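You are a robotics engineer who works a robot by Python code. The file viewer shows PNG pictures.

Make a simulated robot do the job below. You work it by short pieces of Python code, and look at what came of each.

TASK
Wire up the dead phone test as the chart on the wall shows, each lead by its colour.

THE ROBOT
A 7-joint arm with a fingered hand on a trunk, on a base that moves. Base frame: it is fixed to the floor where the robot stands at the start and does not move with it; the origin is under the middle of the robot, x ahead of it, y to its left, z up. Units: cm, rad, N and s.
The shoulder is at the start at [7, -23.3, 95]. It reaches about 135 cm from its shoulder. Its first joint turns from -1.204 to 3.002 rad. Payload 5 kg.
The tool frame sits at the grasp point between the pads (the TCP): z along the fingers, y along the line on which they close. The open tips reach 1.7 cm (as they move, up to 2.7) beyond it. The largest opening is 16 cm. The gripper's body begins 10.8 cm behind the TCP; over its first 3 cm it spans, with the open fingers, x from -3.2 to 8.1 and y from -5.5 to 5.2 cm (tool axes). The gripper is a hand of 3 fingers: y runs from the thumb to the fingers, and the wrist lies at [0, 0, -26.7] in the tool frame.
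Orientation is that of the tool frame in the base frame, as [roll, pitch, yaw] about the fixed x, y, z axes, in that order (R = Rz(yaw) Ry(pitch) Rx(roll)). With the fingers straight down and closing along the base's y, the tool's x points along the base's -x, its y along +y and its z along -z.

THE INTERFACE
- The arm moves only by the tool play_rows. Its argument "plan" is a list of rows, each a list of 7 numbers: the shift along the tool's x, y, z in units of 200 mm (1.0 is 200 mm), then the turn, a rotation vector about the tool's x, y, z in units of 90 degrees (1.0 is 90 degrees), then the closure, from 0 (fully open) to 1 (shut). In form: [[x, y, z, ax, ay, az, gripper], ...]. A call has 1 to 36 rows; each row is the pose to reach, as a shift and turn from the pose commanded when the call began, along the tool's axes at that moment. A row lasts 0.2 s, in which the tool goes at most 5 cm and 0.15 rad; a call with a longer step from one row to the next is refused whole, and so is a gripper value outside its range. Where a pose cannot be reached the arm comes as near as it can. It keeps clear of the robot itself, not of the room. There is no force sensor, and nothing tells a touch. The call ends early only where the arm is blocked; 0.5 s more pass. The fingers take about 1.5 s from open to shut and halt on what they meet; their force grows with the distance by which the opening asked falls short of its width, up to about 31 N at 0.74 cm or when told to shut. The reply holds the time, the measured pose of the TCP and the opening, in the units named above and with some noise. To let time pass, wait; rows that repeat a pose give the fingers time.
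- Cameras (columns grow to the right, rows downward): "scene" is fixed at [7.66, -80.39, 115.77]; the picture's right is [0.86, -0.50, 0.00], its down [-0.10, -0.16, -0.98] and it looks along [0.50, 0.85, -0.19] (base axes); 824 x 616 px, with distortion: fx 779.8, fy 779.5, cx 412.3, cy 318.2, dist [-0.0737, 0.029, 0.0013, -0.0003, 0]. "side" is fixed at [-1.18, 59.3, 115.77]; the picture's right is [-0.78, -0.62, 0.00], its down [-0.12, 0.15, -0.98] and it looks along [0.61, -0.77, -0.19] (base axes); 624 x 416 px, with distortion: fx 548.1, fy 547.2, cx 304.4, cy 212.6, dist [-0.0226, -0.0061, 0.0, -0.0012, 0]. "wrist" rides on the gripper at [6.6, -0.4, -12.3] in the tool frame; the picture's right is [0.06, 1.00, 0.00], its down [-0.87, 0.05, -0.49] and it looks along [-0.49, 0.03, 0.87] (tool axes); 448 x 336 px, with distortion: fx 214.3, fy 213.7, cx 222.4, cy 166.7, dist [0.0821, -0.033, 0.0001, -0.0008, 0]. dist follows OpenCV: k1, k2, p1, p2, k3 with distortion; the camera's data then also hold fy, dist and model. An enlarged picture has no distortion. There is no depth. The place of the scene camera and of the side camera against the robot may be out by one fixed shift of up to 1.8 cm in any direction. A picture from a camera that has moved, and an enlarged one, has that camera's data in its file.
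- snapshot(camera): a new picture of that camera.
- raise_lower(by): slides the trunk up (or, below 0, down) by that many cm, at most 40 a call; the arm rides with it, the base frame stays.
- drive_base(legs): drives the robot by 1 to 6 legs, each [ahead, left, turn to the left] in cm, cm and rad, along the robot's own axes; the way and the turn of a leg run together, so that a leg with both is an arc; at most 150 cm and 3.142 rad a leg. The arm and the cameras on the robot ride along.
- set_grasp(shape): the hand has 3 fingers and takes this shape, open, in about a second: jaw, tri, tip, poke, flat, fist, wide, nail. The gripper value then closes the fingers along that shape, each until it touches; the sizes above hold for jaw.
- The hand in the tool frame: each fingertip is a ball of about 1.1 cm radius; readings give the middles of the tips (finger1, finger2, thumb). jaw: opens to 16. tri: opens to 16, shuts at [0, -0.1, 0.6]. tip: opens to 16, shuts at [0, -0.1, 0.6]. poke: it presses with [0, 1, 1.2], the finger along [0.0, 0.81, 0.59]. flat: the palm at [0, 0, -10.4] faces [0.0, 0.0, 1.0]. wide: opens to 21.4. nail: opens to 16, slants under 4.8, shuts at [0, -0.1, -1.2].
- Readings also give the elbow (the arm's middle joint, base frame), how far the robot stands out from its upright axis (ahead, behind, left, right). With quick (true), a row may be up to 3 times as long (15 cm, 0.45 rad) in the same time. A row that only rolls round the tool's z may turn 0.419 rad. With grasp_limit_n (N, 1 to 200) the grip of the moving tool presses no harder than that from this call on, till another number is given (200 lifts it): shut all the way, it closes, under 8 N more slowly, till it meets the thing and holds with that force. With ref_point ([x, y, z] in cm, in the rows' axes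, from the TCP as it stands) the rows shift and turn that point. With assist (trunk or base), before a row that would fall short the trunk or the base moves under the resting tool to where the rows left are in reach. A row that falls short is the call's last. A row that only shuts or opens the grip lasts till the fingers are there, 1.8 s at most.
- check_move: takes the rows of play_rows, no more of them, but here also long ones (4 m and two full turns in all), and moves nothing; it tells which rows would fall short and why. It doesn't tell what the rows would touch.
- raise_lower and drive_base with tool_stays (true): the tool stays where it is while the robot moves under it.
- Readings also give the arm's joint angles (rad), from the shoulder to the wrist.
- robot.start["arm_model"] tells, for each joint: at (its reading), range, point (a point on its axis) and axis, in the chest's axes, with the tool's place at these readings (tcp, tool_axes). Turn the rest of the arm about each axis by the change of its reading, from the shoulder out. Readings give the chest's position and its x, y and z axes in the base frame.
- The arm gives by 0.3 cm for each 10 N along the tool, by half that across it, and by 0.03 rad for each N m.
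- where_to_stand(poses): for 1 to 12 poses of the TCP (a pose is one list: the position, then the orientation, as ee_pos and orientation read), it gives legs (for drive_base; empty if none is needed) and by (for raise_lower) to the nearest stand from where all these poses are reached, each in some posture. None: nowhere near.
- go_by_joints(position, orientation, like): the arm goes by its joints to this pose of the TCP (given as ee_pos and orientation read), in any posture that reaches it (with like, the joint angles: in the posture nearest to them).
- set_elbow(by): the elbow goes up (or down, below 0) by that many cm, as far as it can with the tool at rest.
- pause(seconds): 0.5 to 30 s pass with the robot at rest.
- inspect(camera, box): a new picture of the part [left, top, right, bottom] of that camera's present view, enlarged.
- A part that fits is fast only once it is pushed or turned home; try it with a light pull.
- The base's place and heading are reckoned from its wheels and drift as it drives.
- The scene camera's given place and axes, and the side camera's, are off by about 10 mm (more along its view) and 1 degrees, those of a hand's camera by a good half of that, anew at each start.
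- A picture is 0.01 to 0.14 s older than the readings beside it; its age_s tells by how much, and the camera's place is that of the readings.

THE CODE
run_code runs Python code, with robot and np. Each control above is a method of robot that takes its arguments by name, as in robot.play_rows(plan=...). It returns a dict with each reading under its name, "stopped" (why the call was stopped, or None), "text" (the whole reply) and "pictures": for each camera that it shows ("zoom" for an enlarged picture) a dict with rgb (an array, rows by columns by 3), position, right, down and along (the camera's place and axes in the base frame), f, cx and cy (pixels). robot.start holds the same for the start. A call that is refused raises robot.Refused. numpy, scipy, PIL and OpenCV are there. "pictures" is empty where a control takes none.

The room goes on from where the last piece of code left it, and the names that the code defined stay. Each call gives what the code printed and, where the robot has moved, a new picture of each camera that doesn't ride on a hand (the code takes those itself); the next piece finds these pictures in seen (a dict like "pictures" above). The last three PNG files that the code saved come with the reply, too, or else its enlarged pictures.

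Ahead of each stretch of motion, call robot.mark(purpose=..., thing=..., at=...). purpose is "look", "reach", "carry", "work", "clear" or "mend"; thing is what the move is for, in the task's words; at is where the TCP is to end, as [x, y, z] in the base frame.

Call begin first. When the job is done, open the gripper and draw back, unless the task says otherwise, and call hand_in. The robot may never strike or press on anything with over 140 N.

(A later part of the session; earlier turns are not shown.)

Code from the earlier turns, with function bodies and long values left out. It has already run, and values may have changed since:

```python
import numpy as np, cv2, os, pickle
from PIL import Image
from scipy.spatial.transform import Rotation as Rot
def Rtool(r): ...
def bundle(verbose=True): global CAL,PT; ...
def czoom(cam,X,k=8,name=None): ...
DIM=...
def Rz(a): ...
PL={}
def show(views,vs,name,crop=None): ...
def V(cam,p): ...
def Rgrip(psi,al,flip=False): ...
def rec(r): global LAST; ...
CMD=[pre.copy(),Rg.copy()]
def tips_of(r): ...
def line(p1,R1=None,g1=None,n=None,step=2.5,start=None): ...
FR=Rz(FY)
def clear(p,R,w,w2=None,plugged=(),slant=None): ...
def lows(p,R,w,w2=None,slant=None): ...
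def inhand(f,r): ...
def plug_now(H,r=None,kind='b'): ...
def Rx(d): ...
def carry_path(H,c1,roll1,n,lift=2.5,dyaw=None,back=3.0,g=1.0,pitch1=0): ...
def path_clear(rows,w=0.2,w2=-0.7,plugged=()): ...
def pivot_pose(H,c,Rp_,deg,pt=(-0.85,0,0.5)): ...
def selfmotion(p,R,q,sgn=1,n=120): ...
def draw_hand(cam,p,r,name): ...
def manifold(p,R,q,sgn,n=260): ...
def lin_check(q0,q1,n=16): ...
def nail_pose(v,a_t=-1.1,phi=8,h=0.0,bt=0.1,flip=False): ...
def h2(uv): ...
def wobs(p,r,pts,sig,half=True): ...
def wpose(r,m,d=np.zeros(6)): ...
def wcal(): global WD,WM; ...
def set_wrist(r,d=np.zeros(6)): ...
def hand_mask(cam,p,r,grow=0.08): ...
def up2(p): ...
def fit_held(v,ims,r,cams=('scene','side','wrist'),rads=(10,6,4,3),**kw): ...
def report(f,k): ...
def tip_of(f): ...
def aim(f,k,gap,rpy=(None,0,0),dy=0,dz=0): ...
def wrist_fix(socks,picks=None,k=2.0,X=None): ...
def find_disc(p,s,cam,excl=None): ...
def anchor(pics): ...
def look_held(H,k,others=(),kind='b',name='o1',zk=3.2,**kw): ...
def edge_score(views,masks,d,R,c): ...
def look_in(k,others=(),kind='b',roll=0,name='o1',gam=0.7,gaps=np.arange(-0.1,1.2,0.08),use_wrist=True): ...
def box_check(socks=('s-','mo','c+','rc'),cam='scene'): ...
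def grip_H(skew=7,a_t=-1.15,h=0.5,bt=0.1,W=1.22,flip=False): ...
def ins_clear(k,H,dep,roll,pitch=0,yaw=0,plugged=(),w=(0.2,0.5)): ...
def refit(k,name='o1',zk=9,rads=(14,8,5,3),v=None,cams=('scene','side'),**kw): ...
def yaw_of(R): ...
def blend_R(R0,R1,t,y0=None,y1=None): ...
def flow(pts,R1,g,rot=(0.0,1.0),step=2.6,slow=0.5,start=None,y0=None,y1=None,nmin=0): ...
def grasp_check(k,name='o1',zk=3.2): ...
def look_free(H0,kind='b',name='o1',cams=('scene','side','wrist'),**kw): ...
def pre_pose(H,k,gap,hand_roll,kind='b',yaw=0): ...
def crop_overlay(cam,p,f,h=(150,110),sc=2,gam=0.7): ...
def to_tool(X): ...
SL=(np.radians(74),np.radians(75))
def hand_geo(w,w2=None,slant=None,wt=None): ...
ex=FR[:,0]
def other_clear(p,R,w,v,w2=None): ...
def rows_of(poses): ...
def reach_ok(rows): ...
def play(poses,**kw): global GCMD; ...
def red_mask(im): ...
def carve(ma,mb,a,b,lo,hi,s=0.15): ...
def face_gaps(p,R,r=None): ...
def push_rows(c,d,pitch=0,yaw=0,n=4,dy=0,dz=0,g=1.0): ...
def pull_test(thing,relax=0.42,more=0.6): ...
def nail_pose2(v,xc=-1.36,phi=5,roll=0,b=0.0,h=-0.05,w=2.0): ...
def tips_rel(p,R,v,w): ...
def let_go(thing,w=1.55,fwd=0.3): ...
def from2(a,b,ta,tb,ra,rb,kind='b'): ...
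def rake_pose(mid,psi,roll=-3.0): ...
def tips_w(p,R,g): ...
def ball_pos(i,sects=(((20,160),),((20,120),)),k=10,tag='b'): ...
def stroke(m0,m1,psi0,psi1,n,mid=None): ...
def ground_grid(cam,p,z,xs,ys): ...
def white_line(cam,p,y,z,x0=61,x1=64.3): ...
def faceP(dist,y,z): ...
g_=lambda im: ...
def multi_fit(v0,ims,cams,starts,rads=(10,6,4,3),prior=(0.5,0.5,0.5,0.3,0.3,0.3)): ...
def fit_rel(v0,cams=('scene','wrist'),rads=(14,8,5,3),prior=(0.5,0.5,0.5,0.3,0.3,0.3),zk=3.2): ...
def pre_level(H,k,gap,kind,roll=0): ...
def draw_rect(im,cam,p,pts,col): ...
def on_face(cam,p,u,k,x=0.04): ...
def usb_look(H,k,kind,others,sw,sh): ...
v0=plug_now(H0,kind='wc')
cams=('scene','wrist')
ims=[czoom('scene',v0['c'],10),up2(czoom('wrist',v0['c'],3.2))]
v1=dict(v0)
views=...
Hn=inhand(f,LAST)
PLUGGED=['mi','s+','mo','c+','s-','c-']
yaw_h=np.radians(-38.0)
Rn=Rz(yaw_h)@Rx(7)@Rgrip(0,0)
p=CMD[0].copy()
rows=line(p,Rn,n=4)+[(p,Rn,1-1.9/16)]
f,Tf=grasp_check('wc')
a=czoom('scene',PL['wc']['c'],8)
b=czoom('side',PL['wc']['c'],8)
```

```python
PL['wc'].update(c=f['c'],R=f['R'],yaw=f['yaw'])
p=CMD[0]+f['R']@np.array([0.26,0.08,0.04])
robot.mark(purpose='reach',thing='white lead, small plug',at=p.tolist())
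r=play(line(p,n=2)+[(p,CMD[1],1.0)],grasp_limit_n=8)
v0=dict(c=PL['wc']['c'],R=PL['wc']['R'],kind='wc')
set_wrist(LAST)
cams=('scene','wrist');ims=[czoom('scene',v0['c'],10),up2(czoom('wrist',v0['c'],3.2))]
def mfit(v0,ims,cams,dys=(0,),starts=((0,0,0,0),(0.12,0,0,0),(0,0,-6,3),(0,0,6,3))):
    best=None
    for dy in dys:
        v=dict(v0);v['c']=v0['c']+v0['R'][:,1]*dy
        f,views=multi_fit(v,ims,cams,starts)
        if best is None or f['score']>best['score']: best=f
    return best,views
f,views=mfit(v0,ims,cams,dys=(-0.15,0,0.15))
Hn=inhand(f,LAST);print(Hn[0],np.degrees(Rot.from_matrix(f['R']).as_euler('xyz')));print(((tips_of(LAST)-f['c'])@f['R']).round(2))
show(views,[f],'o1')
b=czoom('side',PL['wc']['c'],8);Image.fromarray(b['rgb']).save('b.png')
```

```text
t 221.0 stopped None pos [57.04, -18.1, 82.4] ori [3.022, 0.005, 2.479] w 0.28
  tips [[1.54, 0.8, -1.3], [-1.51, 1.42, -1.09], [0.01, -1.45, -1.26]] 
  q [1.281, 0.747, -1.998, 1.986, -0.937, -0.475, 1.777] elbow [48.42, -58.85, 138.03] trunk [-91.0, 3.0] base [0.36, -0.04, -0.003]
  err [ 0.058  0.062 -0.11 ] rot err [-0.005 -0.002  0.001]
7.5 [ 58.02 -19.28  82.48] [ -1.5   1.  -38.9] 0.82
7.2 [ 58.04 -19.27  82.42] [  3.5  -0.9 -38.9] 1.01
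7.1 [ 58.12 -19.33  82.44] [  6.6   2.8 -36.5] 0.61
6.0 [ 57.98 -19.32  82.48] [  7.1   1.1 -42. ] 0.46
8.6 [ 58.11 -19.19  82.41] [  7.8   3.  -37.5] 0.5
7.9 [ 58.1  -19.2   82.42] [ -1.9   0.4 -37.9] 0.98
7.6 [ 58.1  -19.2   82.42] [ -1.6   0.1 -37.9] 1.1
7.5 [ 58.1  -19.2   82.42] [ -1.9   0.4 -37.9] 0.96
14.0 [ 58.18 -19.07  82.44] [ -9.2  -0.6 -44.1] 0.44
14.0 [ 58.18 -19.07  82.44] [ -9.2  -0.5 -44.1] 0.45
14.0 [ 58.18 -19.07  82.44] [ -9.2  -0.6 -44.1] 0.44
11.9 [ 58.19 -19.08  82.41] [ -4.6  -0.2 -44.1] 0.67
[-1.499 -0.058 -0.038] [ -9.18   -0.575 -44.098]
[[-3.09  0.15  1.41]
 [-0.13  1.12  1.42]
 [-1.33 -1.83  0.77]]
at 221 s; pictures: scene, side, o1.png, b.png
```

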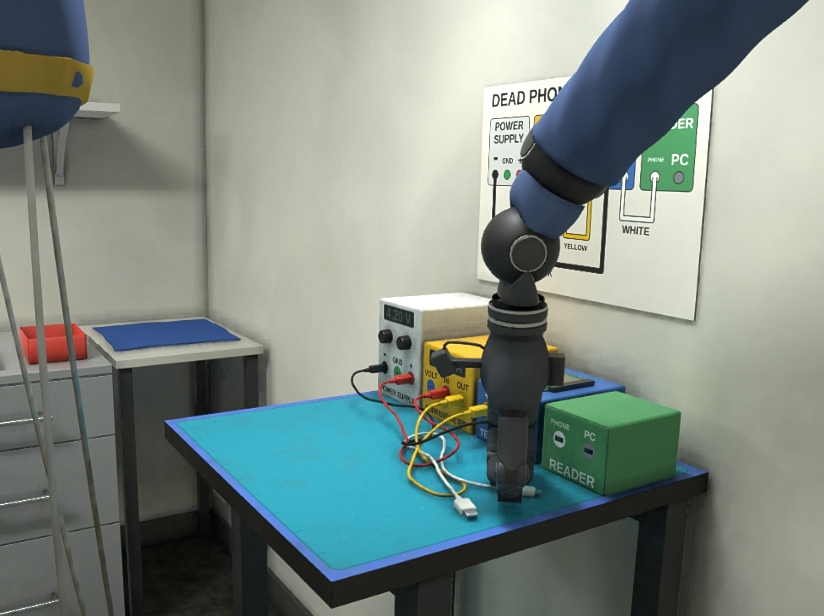

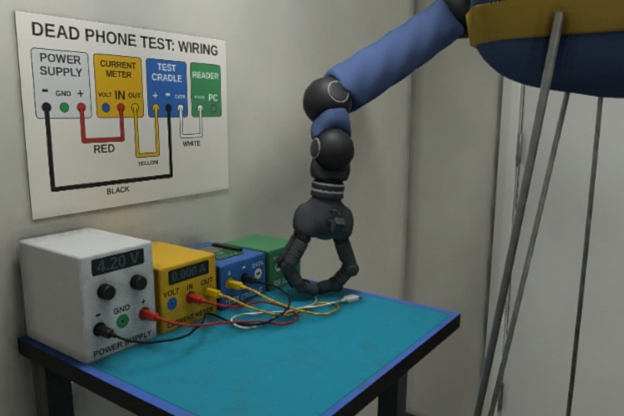

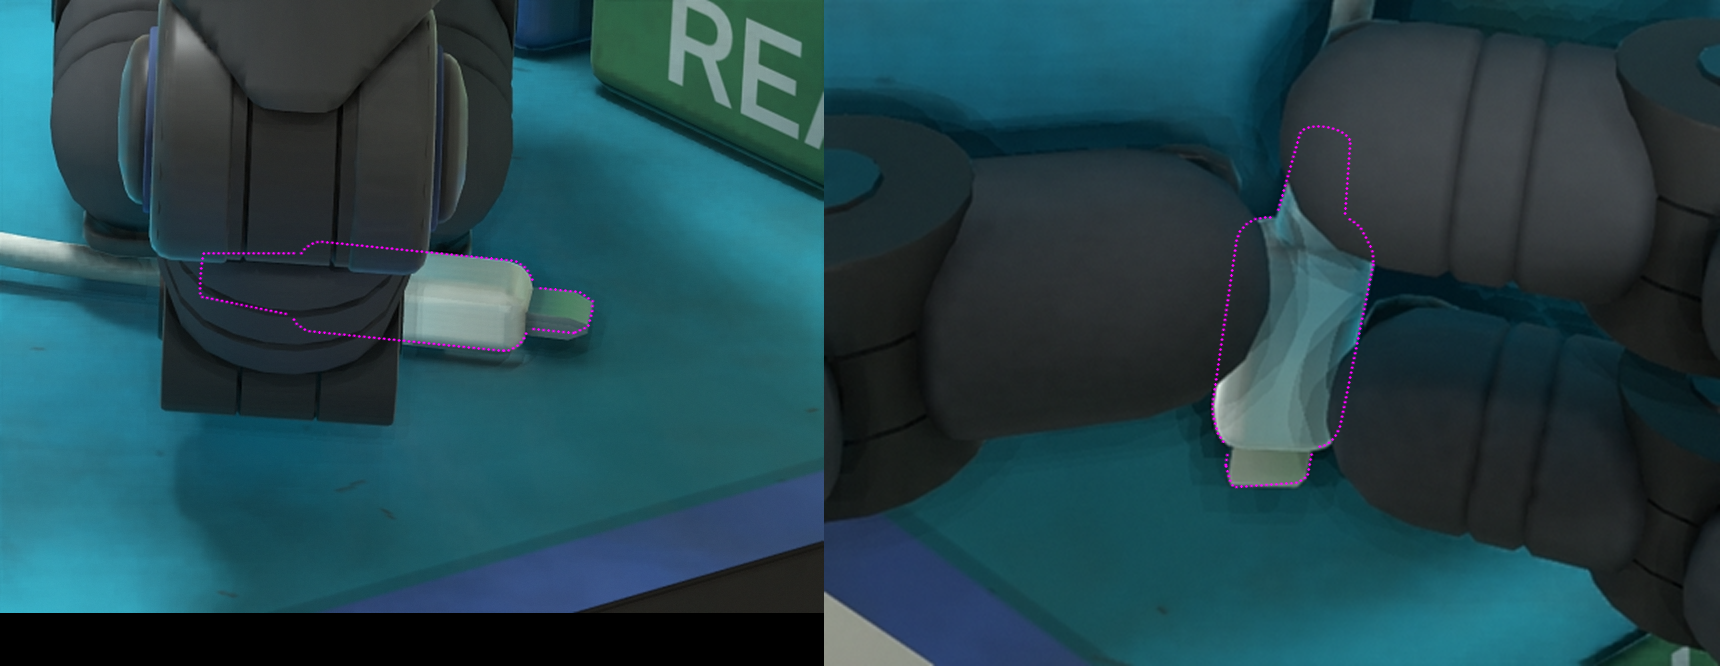

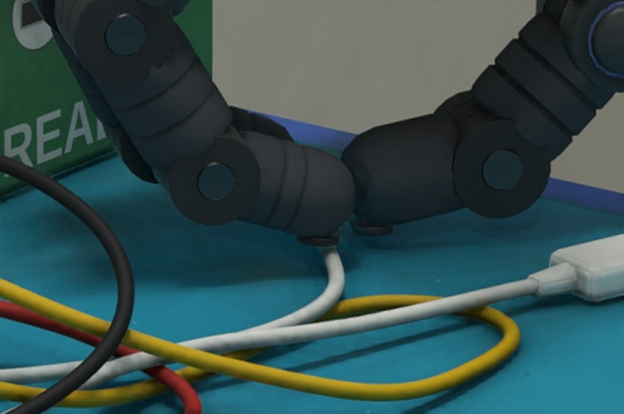

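```python
H0=Hn
p=CMD[0]+np.array([0,0,1.6])
robot.mark(purpose='carry',thing='white lead, small plug',at=p.tolist())
r=play(line(p,n=3),grasp_limit_n=8)
set_wrist(LAST)
v0=plug_now(H0,kind='wc')
cams=('scene','wrist');ims=[czoom('scene',v0['c'],10),up2(czoom('wrist',v0['c'],3.2))]
f,views=mfit(v0,ims,cams,dys=(-0.1,0.1),starts=((0,0,0,0),(0,-0.1,-6,3),(0,-0.1,0,5),(0,0,6,3)))
Hn=inhand(f,LAST);print(Hn[0],np.degrees(Rot.from_matrix(f['R']).as_euler('xyz')));print(((tips_of(LAST)-f['c'])@f['R']).round(2))
show(views,[f],'o1')
b=czoom('side',f['c'],8);Image.fromarray(b['rgb']).save('b.png')
for gap in (0.55,-0.65):
    p,R=pre_level(Hn,'cd',gap,'wc');print(gap,np.degrees(Rot.from_matrix(R).as_euler('xyz')).round(1),clear(p,R,-0.6,0.65,PLUGGED))
```

```text
t 222.0 stopped None pos [57.01, -18.08, 84.06] ori [3.022, 0.003, 2.479] w 0.28
  tips [[1.53, 0.69, -1.44], [-1.51, 1.42, -1.09], [0.01, -1.45, -1.26]] 
  q [1.3, 0.752, -1.997, 2.009, -0.955, -0.468, 1.799] elbow [48.21, -59.12, 138.89] trunk [-91.0, 3.0] base [0.36, -0.04, -0.003]
  err [ 0.028  0.082 -0.05 ] rot err [-0.004 -0.001  0.001]
13.2 [ 58.09 -19.02  84.09] [ -5.5   2.1 -43.2] 0.52
11.1 [ 58.19 -19.04  84.06] [ -5.8   0.8 -44.7] 0.4
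9.3 [ 58.   -19.13  84.14] [ -5.7   1.3 -44.2] 0.46
8.5 [ 58.09 -19.    84.05] [-21.4   5.8 -44.2] 0.81
13.3 [ 58.1  -19.01  84.09] [ -5.5   2.  -43.5] 0.54
13.2 [ 58.1  -19.01  84.08] [ -5.5   1.9 -43.7] 0.56
13.1 [ 58.09 -19.02  84.09] [ -5.5   2.1 -43.1] 0.51
10.9 [ 58.19 -19.04  84.06] [ -5.7   0.8 -44.8] 0.45
[-1.431 -0.06  -0.03 ] [ -5.45    2.019 -43.479]
[[-3.06  0.16  1.39]
 [-0.1   1.22  1.35]
 [-1.33 -1.75  0.84]]
0.55 [ 167.9    2.7 -172.6] {'plug c-': (0.57, 'f2d')}
-0.65 [ 167.9    2.7 -172.6] {'cradle': (0.4, 'f2d'), 'reader': (0.87, 'tdrum'), 'plug c-': (0.56, 'f2d')}
at 222 s; pictures: scene, side, o1.png, b.png
```

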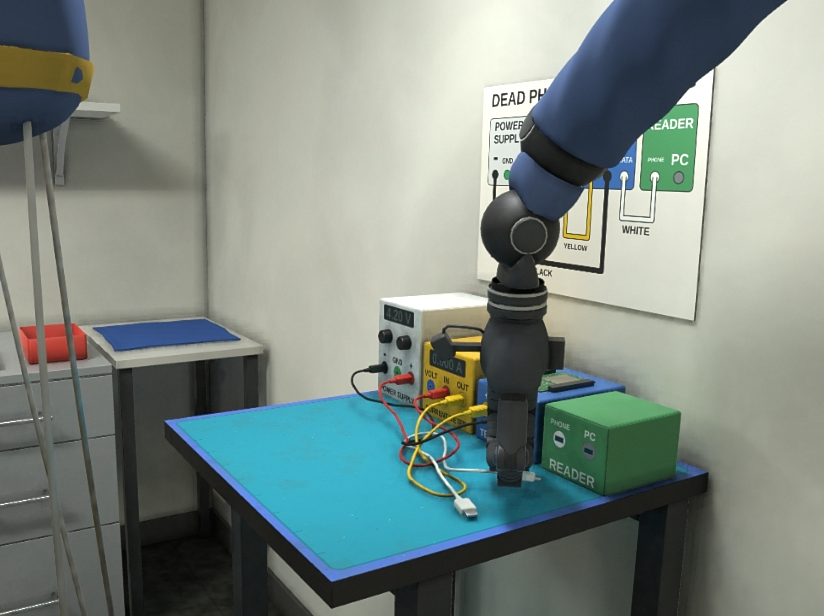

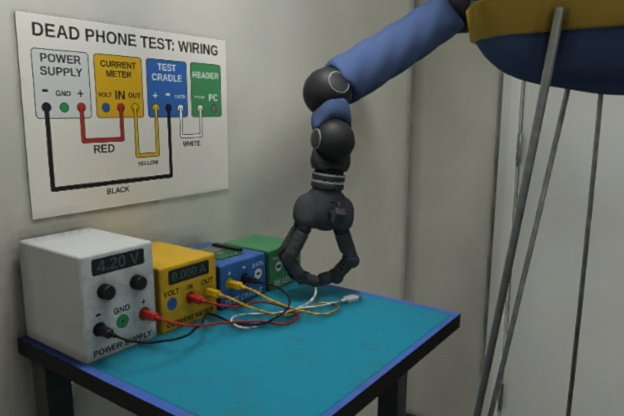

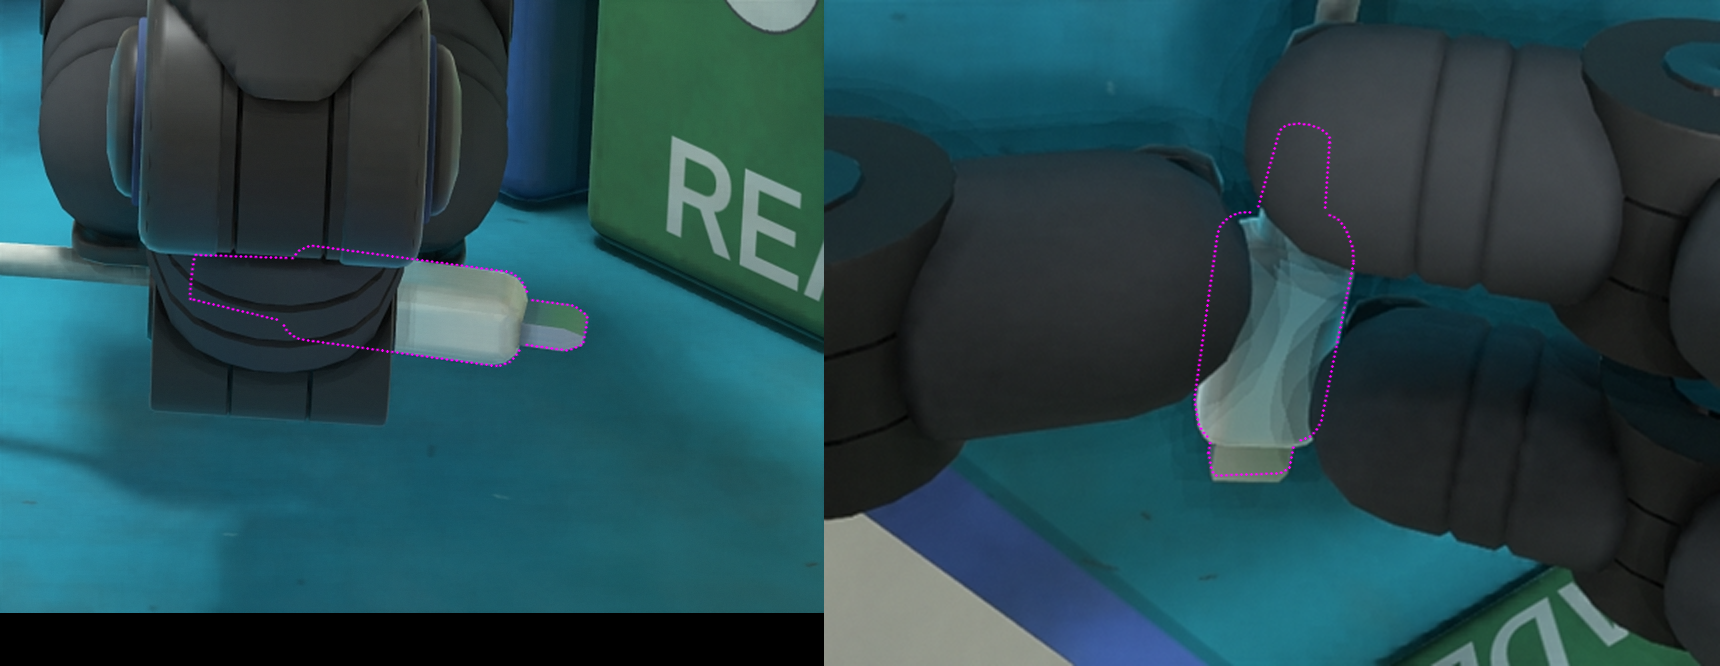

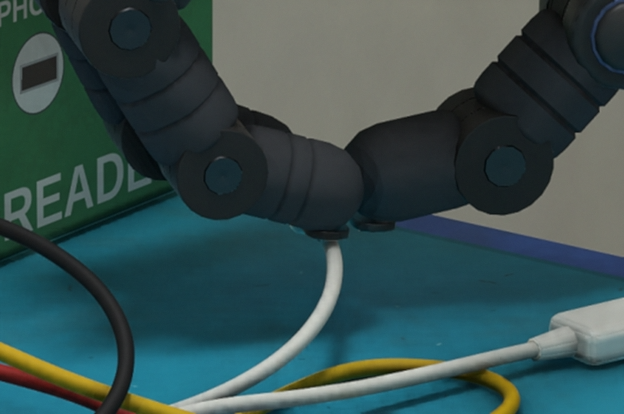

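```python
H0=Hn
r=play([(CMD[0]+np.array([0,0.1,0.25]),CMD[1],1.0)],grasp_limit_n=12)
set_wrist(LAST)
v0=plug_now(H0,kind='wc')
cams=('scene','wrist');ims=[czoom('scene',v0['c'],10),up2(czoom('wrist',v0['c'],3.2))]
f,views=mfit(v0,ims,cams,dys=(-0.1,0.1),starts=((0.07,0,0,0),(0,-0.1,-6,3),(0,0,0,0),(0,0,6,3)))
Hn=inhand(f,LAST);print(Hn[0],np.degrees(Rot.from_matrix(f['R']).as_euler('xyz')));print(((tips_of(LAST)-f['c'])@f['R']).round(2))
show(views,[f],'o1')
```

```text
t 222.6 stopped None pos [57.05, -17.9, 84.27] ori [3.022, 0.005, 2.479] w 0.09
  tips [[1.54, 0.51, -1.4], [-1.51, 1.42, -1.09], [0.01, -1.45, -1.26]] 
  q [1.302, 0.75, -1.993, 2.012, -0.962, -0.468, 1.805] elbow [48.5, -58.69, 139.24] trunk [-91.0, 3.0] base [0.36, -0.04, -0.003]
  err [ 0.068  0.162 -0.09 ] rot err [-0.005 -0.002  0.001]
13.8 [ 58.18 -18.83  84.32] [ -3.5   1.  -44.8] 0.49
13.8 [ 58.18 -18.83  84.32] [ -3.5   1.  -44.7] 0.47
13.8 [ 58.18 -18.83  84.32] [ -3.5   1.  -44.8] 0.49
3.8 [ 58.11 -18.95  84.12] [ -9.5   3.8 -38.2] 0.51
13.8 [ 58.18 -18.83  84.32] [ -3.4   1.  -44.8] 0.51
13.8 [ 58.18 -18.83  84.32] [ -3.5   1.  -44.7] 0.5
13.8 [ 58.18 -18.83  84.32] [ -3.5   1.  -44.7] 0.49
8.2 [ 58.15 -18.82  84.25] [-21.    4.4 -42.6] 0.97
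[-1.464 -0.026 -0.047] [ -3.413   1.019 -44.845]
[[-3.06 -0.07  1.34]
 [-0.14  1.23  1.28]
 [-1.3  -1.78  0.9 ]]
at 223 s; pictures: scene, side, o1.png
```

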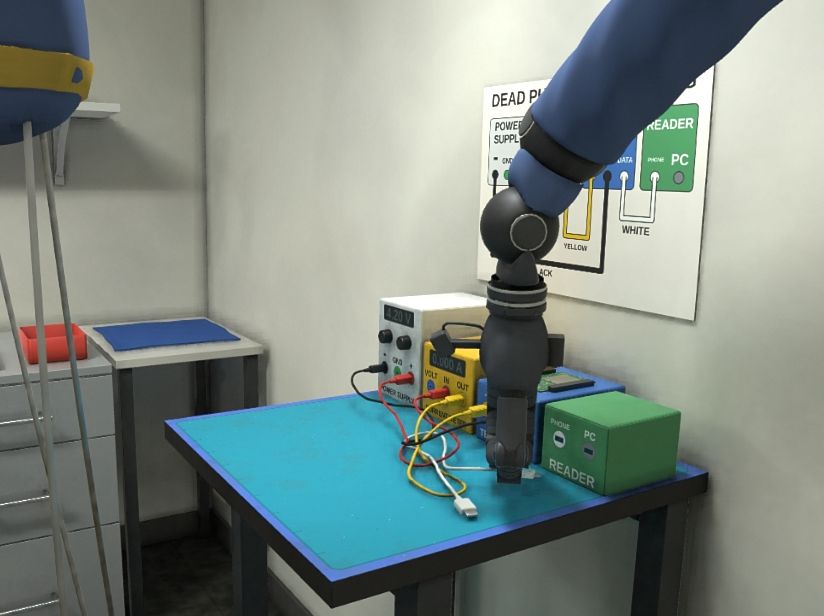

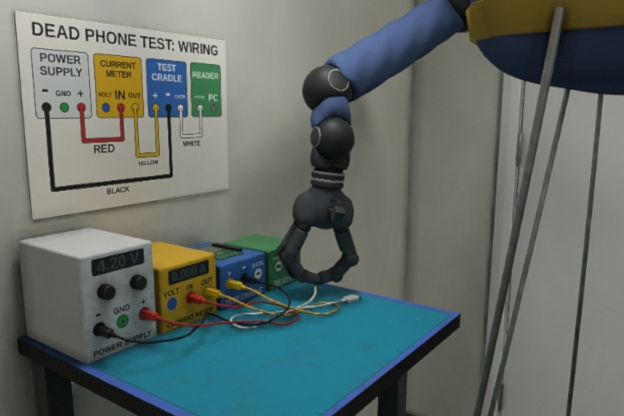

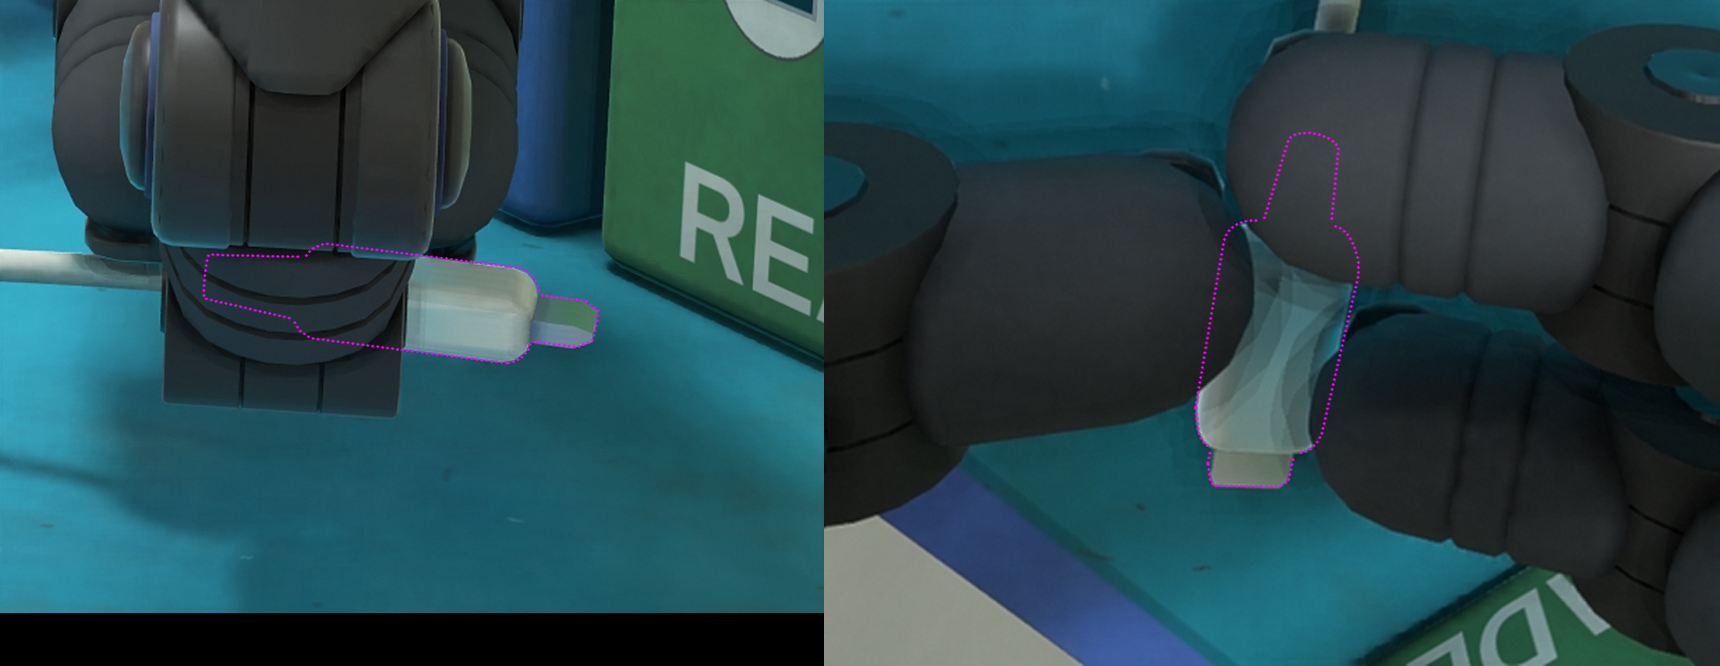

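```python
H=Hn
p1,R1=pre_level(H,'cd',0.55,'wc');print(p1,np.degrees(Rot.from_matrix(R1).as_euler('xyz')))
pts=[CMD[0]+np.array([0,0.5,2.0]),p1-ex*4.0+np.array([0,-2.0,0.5]),p1-ex*2.2+np.array([0,0,0.2]),p1]
rows=flow(pts,R1,1.0,rot=(0.05,0.75),step=1.8)
print(len(rows),path_clear(rows,-1.1,0.65,PLUGGED),reach_ok(rows))
robot.mark(purpose='carry',thing='white lead, small plug',at=p1.tolist())
r=play(rows,grasp_limit_n=12)
f=usb_look(H,'cd','wc',['rp'],0.96,0.36)
```

```text
[ 60.594 -11.436  86.434] [ 169.88     1.705 -171.096]
10 ({'plug c-': (0.47, 'f2d')}, np.float64(1.3658900801564107), np.float64(0.13896163824164032)) True
t 225.1 stopped None pos [60.49, -11.51, 86.48] ori [2.964, 0.028, -2.987] w 0.09
  tips [[1.54, 0.51, -1.4], [-1.51, 1.42, -1.09], [0.01, -1.45, -1.26]] 
  q [1.396, 0.649, -2.03, 1.937, -0.906, -0.267, 1.031] elbow [52.75, -54.63, 141.98] trunk [-91.0, 3.0] base [0.36, -0.04, -0.003]
  err [-0.104 -0.074  0.046] rot err [ 0.001  0.002 -0.001]
  wrist anchored on 1 by [-0.015  0.104  0.015  0.    -0.     0.   ] cost 0.9
tip rel socket [-0.701  0.05   0.052] rpy [ 8.951 -0.043  0.249] med 0.24515740999345326 100
  moved from prediction [-0.034  0.009 -0.008] [ 8.907 -0.126  0.306]
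[[-3.02  0.14  1.35]
 [-0.1   1.41  1.08]
 [-1.27 -1.62  1.18]]
at 225 s; pictures: scene, side, o1.png, s.png
```

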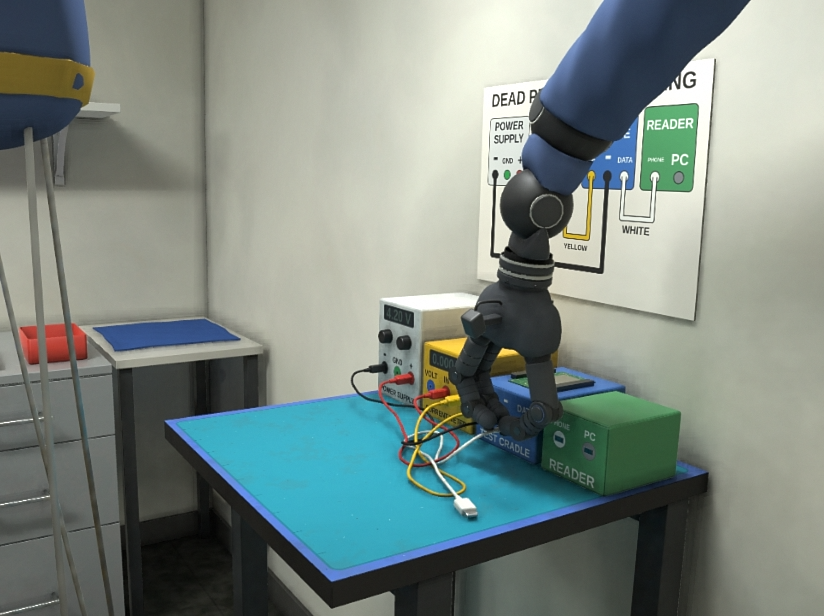

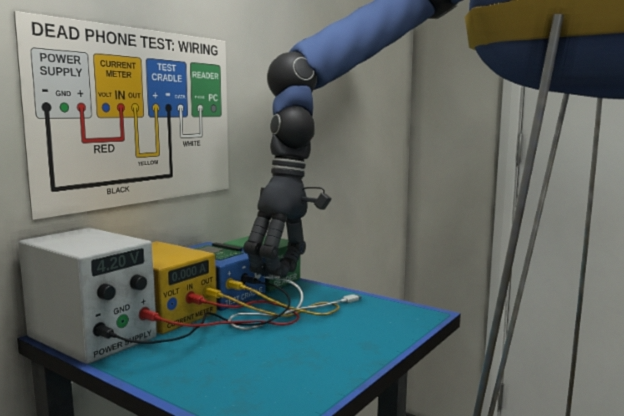

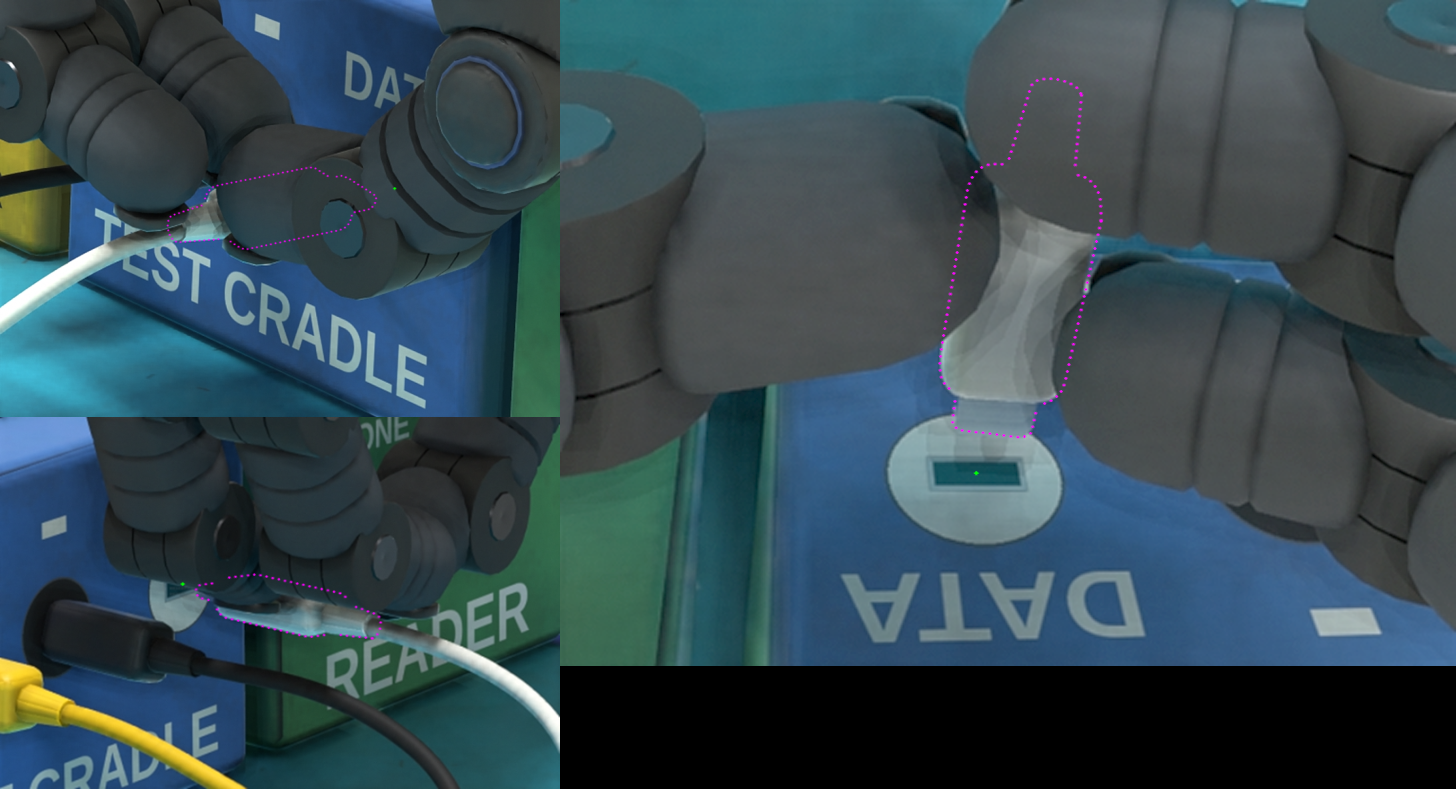

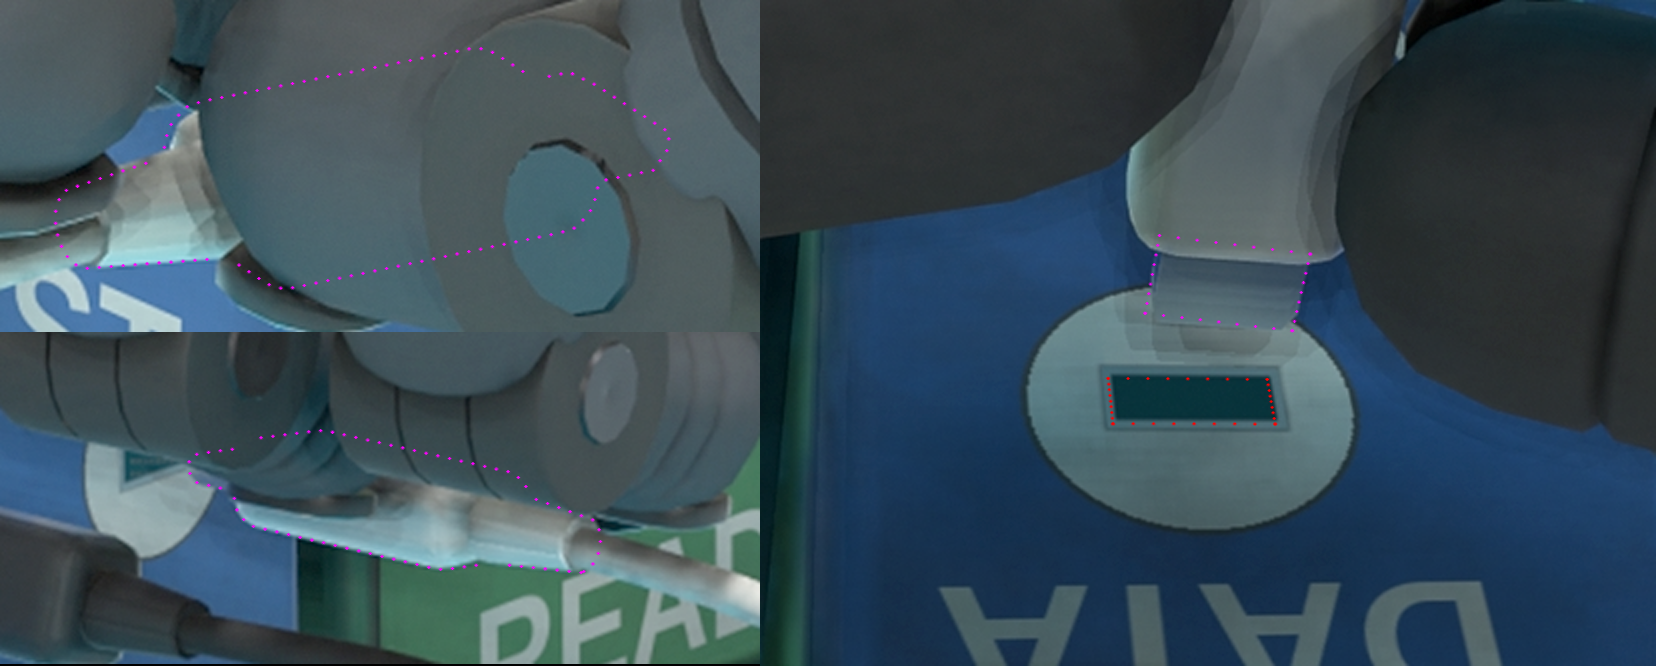

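```python
H=inhand(f,LAST);H=(H[0]-Rtool(LAST).T@look_held.d[:3],H[1]);print(H[0])
print('now',clear(np.array(LAST['ee_pos'])+look_held.d[:3],Rtool(LAST),-1.1,0.65,PLUGGED))
for ro in (0,2,3,4,6):
    for gap in (0.3,-0.65):
        p,R=pre_level(H,'cd',gap,'wc',roll=ro);print(ro,gap,np.degrees(Rot.from_matrix(R).as_euler('xyz')).round(1),clear(p,R,-1.1,0.65,PLUGGED))
b=czoom('side',PT['c-']-ex*2+np.array([0,-1,0.7]),9);a=czoom('scene',PT['c-']-ex*2+np.array([0,-1,0.7]),7)
def draw_hand(cam,pic,labs=('f2d','f2drum','f2nail'),w=-1.1,w2=0.65,d=None):
    im=np.clip(255*(pic['rgb']/255.)**0.6,0,255).astype(np.uint8);prj,_=V(cam,pic)
    G,lab=hand_geo(w,w2,None);X=G[:,:3]@Rtool(LAST).T+np.array(LAST['ee_pos'])+(0 if d is None else d)
    for x,rr,l in zip(X,G[:,3],lab):
        if l in labs:
            u=prj(x)[0];u2=prj(x+np.array([0,0,rr]))[0]
            cv2.circle(im,tuple(np.round(u*16).astype(int)),max(16,int(np.linalg.norm(u2-u)*16)),(255,0,255) if 'drum' not in l else (255,255,0),1,cv2.LINE_AA,4)
    return im
im=draw_hand('side',b,d=look_held.d[:3]);Image.fromarray(cv2.resize(im,None,fx=2,fy=2,interpolation=cv2.INTER_CUBIC)).save('b.png')
Image.fromarray(draw_hand('scene',a,labs=('f1d','f1drum','f1nail','td','tnail'),d=look_held.d[:3])).save('a.png')
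```

```text
[-1.431 -0.014 -0.038]
now {'plug c-': (0.53, 'f2d')}
0 0.3 [ 178.7    0.5 -171.2] {'cradle': (1.34, 'f2d'), 'plug c-': (-0.0, 'f2d')}
0 -0.65 [ 178.7    0.5 -171.2] {'cradle': (0.39, 'f2d'), 'reader': (0.91, 'tdrum'), 'plug c-': (-0.0, 'f2d')}
2 0.3 [ 176.7    0.8 -171.3] {'cradle': (1.34, 'f2d'), 'plug c-': (0.1, 'f2d')}
2 -0.65 [ 176.7    0.8 -171.3] {'cradle': (0.39, 'f2d'), 'reader': (0.82, 'tdrum'), 'plug c-': (0.1, 'f2d')}
3 0.3 [ 175.7    0.9 -171.3] {'cradle': (1.34, 'f2d'), 'plug c-': (0.16, 'f2d')}
3 -0.65 [ 175.7    0.9 -171.3] {'cradle': (0.39, 'f2d'), 'reader': (0.76, 'tdrum'), 'plug c-': (0.16, 'f2d')}
4 0.3 [ 174.7    1.  -171.3] {'cradle': (1.34, 'f2d'), 'plug c-': (0.21, 'f2d')}
4 -0.65 [ 174.7    1.  -171.3] {'cradle': (0.39, 'f2d'), 'reader': (0.72, 'tdrum'), 'plug c-': (0.21, 'f2d')}
6 0.3 [ 172.8    1.2 -171.3] {'cradle': (1.34, 'f2d'), 'plug c-': (0.31, 'f2d')}
6 -0.65 [ 172.8    1.2 -171.3] {'cradle': (0.39, 'f2d'), 'reader': (0.7, 'tdrum'), 'plug c-': (0.31, 'f2d')}
at 225 s; pictures: b.png, a.png
```

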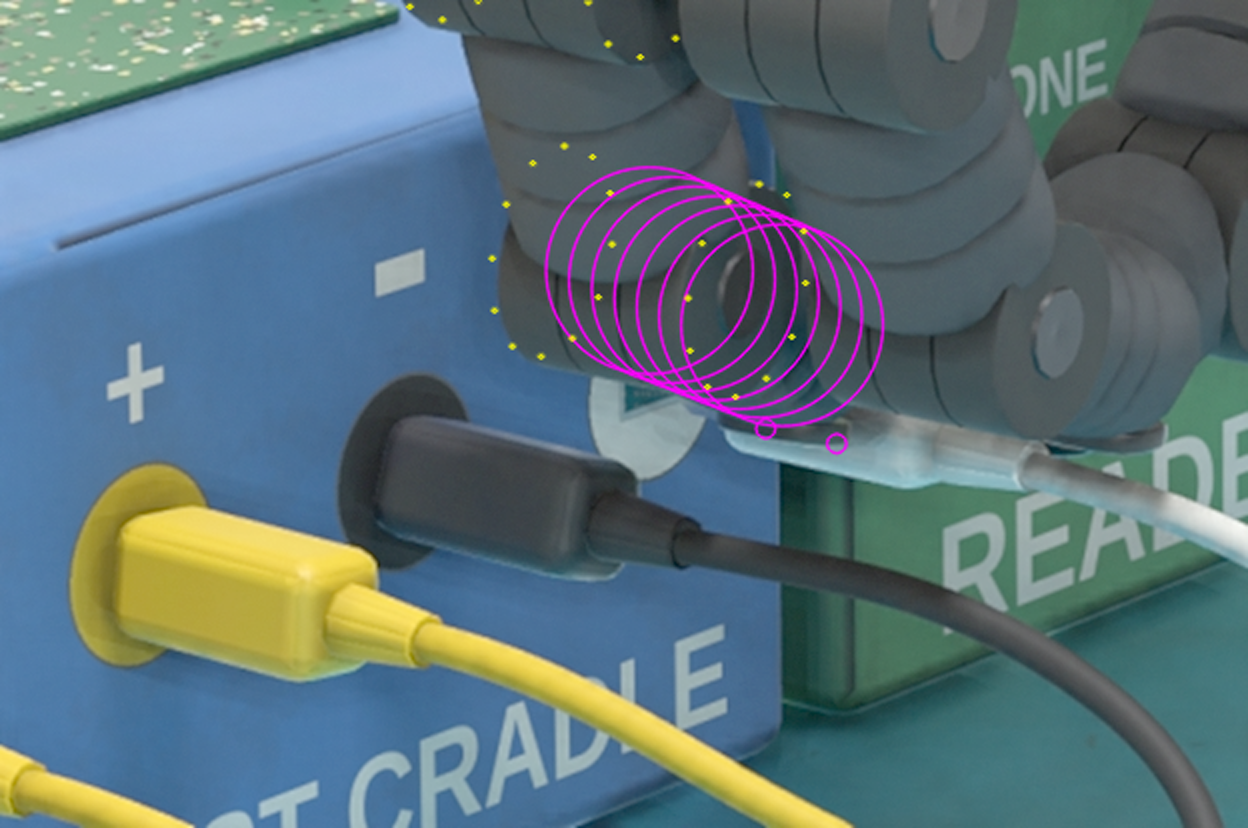

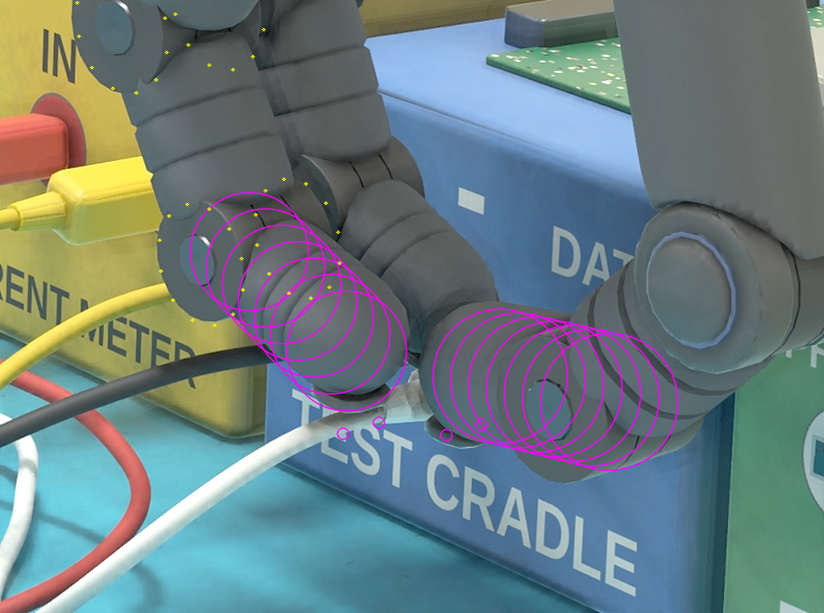

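```python
p,R=aim(f,'cd',0.25,(1.0,0,0),dy=-0.02,dz=0.04);print(p-CMD[0])
rows=line(p,R,n=3);print(path_clear(rows,-1.1,0.65,PLUGGED))
robot.mark(purpose='carry',thing='white lead, small plug',at=p.tolist())
r=play(rows,grasp_limit_n=12)
f=usb_look(H,'cd','wc',['rp'],0.96,0.36)
```

```text
[ 0.453 -0.056  0.016]
({'plug c-': (0.06, 'f2d'), 'cradle': (1.18, 'f2d')}, np.float64(0.18593597599064918), np.float64(0.05656380107116765))
t 226.1 stopped None pos [61.08, -11.52, 86.37] ori [3.1, 0.017, -2.984] w 0.09
  tips [[1.54, 0.51, -1.4], [-1.51, 1.42, -1.09], [-0.06, -1.48, -1.15]] 
  q [1.421, 0.555, -2.046, 1.915, -1.035, -0.304, 1.143] elbow [55.48, -50.05, 142.73] trunk [-91.0, 3.0] base [0.36, -0.04, -0.003]
  err [ 0.033 -0.028 -0.08 ] rot err [ 0.003 -0.004  0.004]
  wrist anchored on 1 by [ 0.053  0.085  0.063  0.    -0.     0.   ] cost 1.12
tip rel socket [-0.059  0.013  0.004] rpy [-1.828  0.438  0.821] med 0.2418166221912088 78
  moved from prediction [-0.013 -0.013  0.044] [-2.968  0.745  0.556]
[[-3.02  0.12  1.27]
 [-0.08  1.37  1.11]
 [-1.21 -1.67  0.92]]
at 226 s; pictures: scene, side, o1.png, s.png
```

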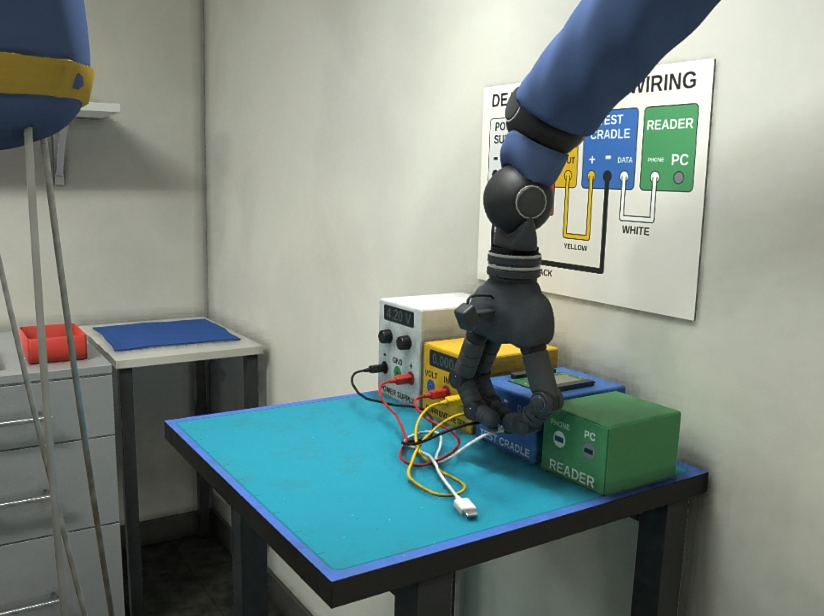

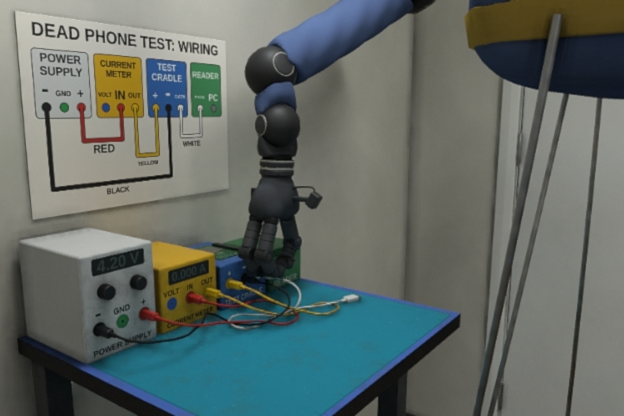

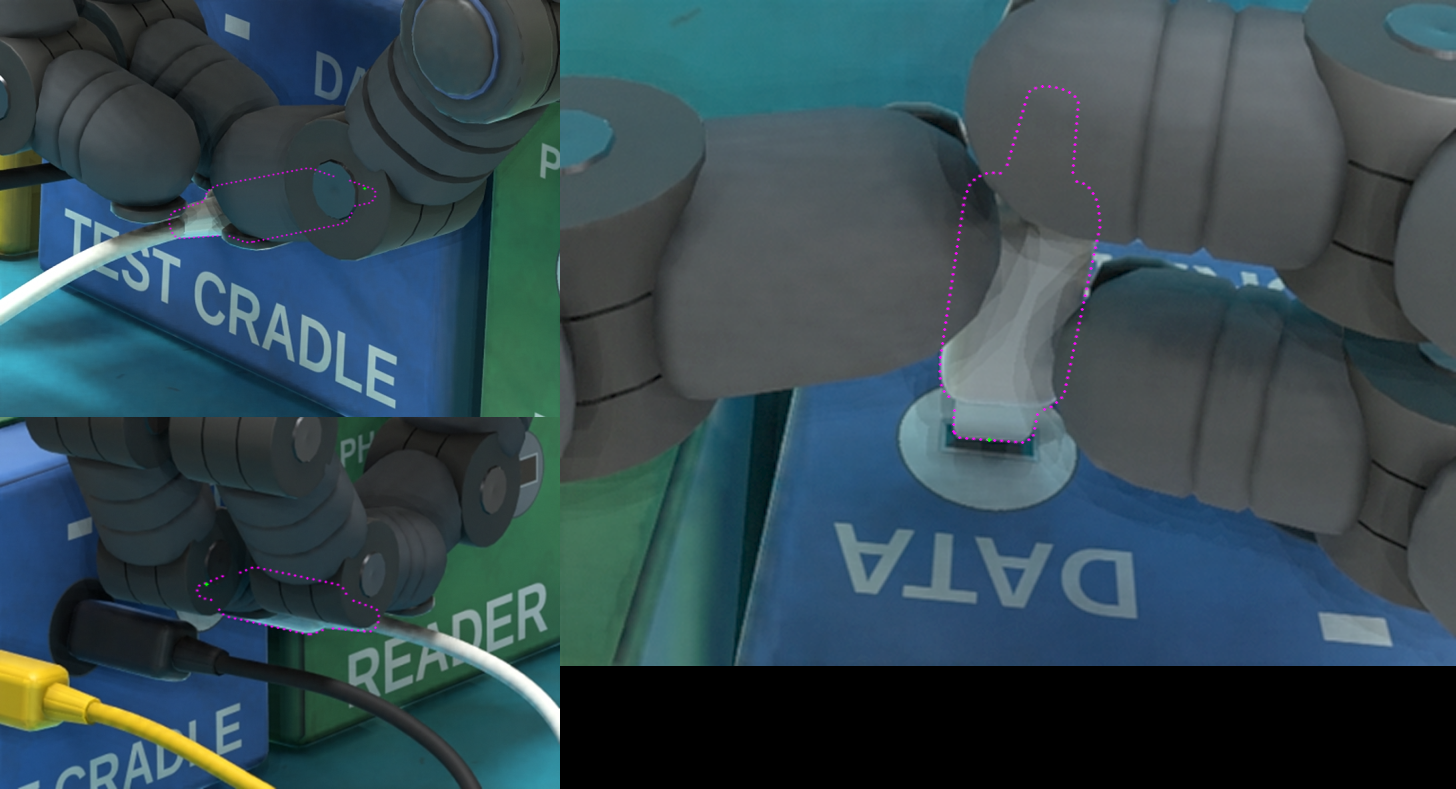

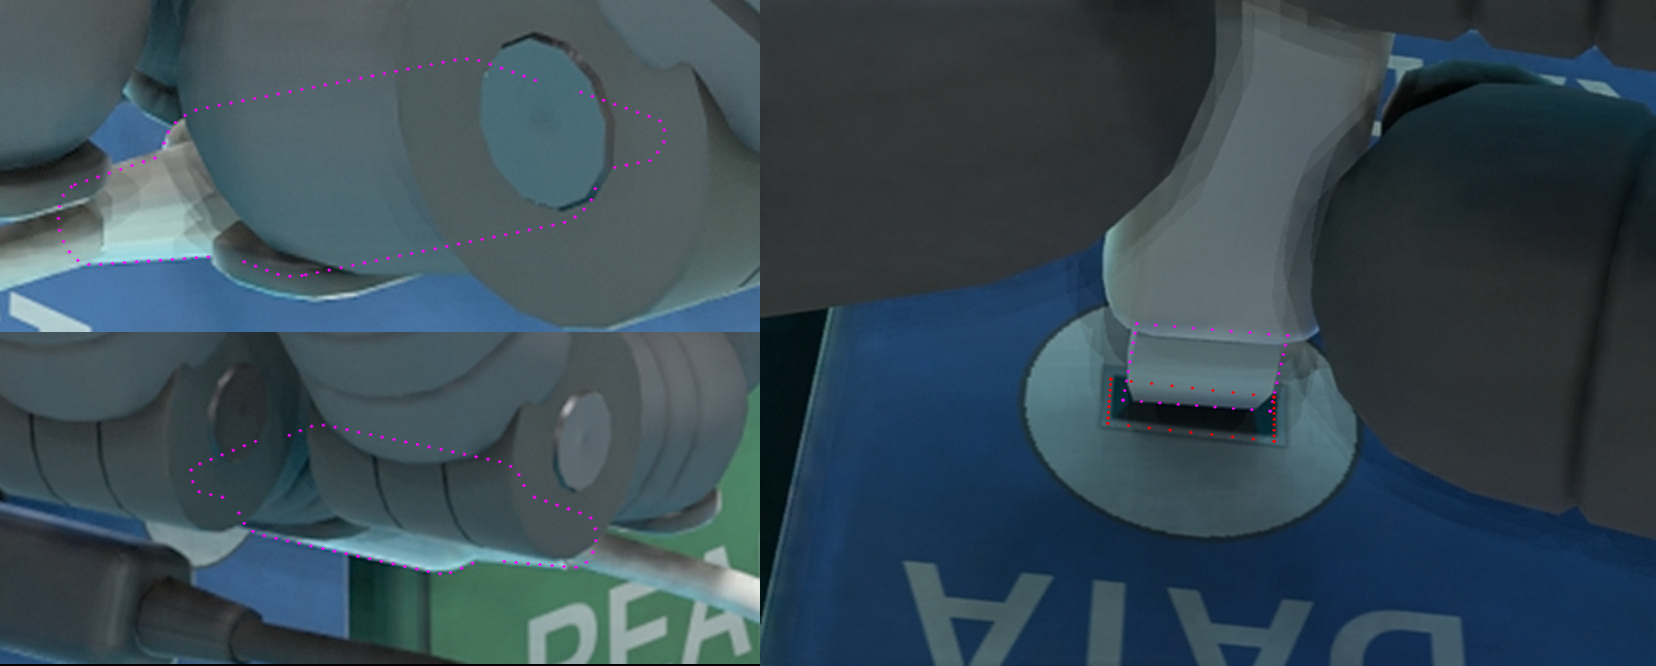

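```python
H=inhand(f,LAST);H=(H[0]-Rtool(LAST).T@look_held.d[:3],H[1])
def slot_view(k,f,sw,sh,name='z',zk=6,half=(1.0,-1.3,0.6),zlev=None):
    """wrist picture mapped on the plane of the shell's top: x along the plug (up = back), y across"""
    d=DIM[f['kind']];wz=czoom('wrist',PT[k]-ex*0.4,zk);prj,_=V('wrist',wz)
    zl=d['ph']/2 if zlev is None else zlev;S=400
    ys=np.arange(-half[0],half[0],1/S);xs=np.arange(half[1],half[2],1/S);Y,X=np.meshgrid(ys,xs)
    P=PT[k]+np.c_[X.ravel(),Y.ravel(),np.full(X.size,zl)]@FR.T;u=prj(P).astype(np.float32).reshape(X.shape+(2,))
    im=cv2.remap(wz['rgb'],u[...,0],u[...,1],cv2.INTER_CUBIC).astype(float);lo,hi=np.percentile(im,(0.5,99.5));im=np.clip((im-lo)/(hi-lo)*255,0,255).astype(np.uint8)
    for y in(-sw/2,sw/2,-d['pw']/2,d['pw']/2,0):
        x=int((y+half[0])*S)
        for yy in range(0,im.shape[0],14): im[yy:yy+3,x]=(255,0,0) if abs(y)==sw/2 else (255,0,255)
    for x in(0,-d['pl']):
        yy=int((x-half[1])*S)
        for xx in range(0,im.shape[1],14): im[yy,xx:xx+3]=(255,255,0)
    Image.fromarray(im).save(name+'.png');return im
im=slot_view('cd',f,0.96,0.36)
```

```text
at 226 s; pictures: z.png
```

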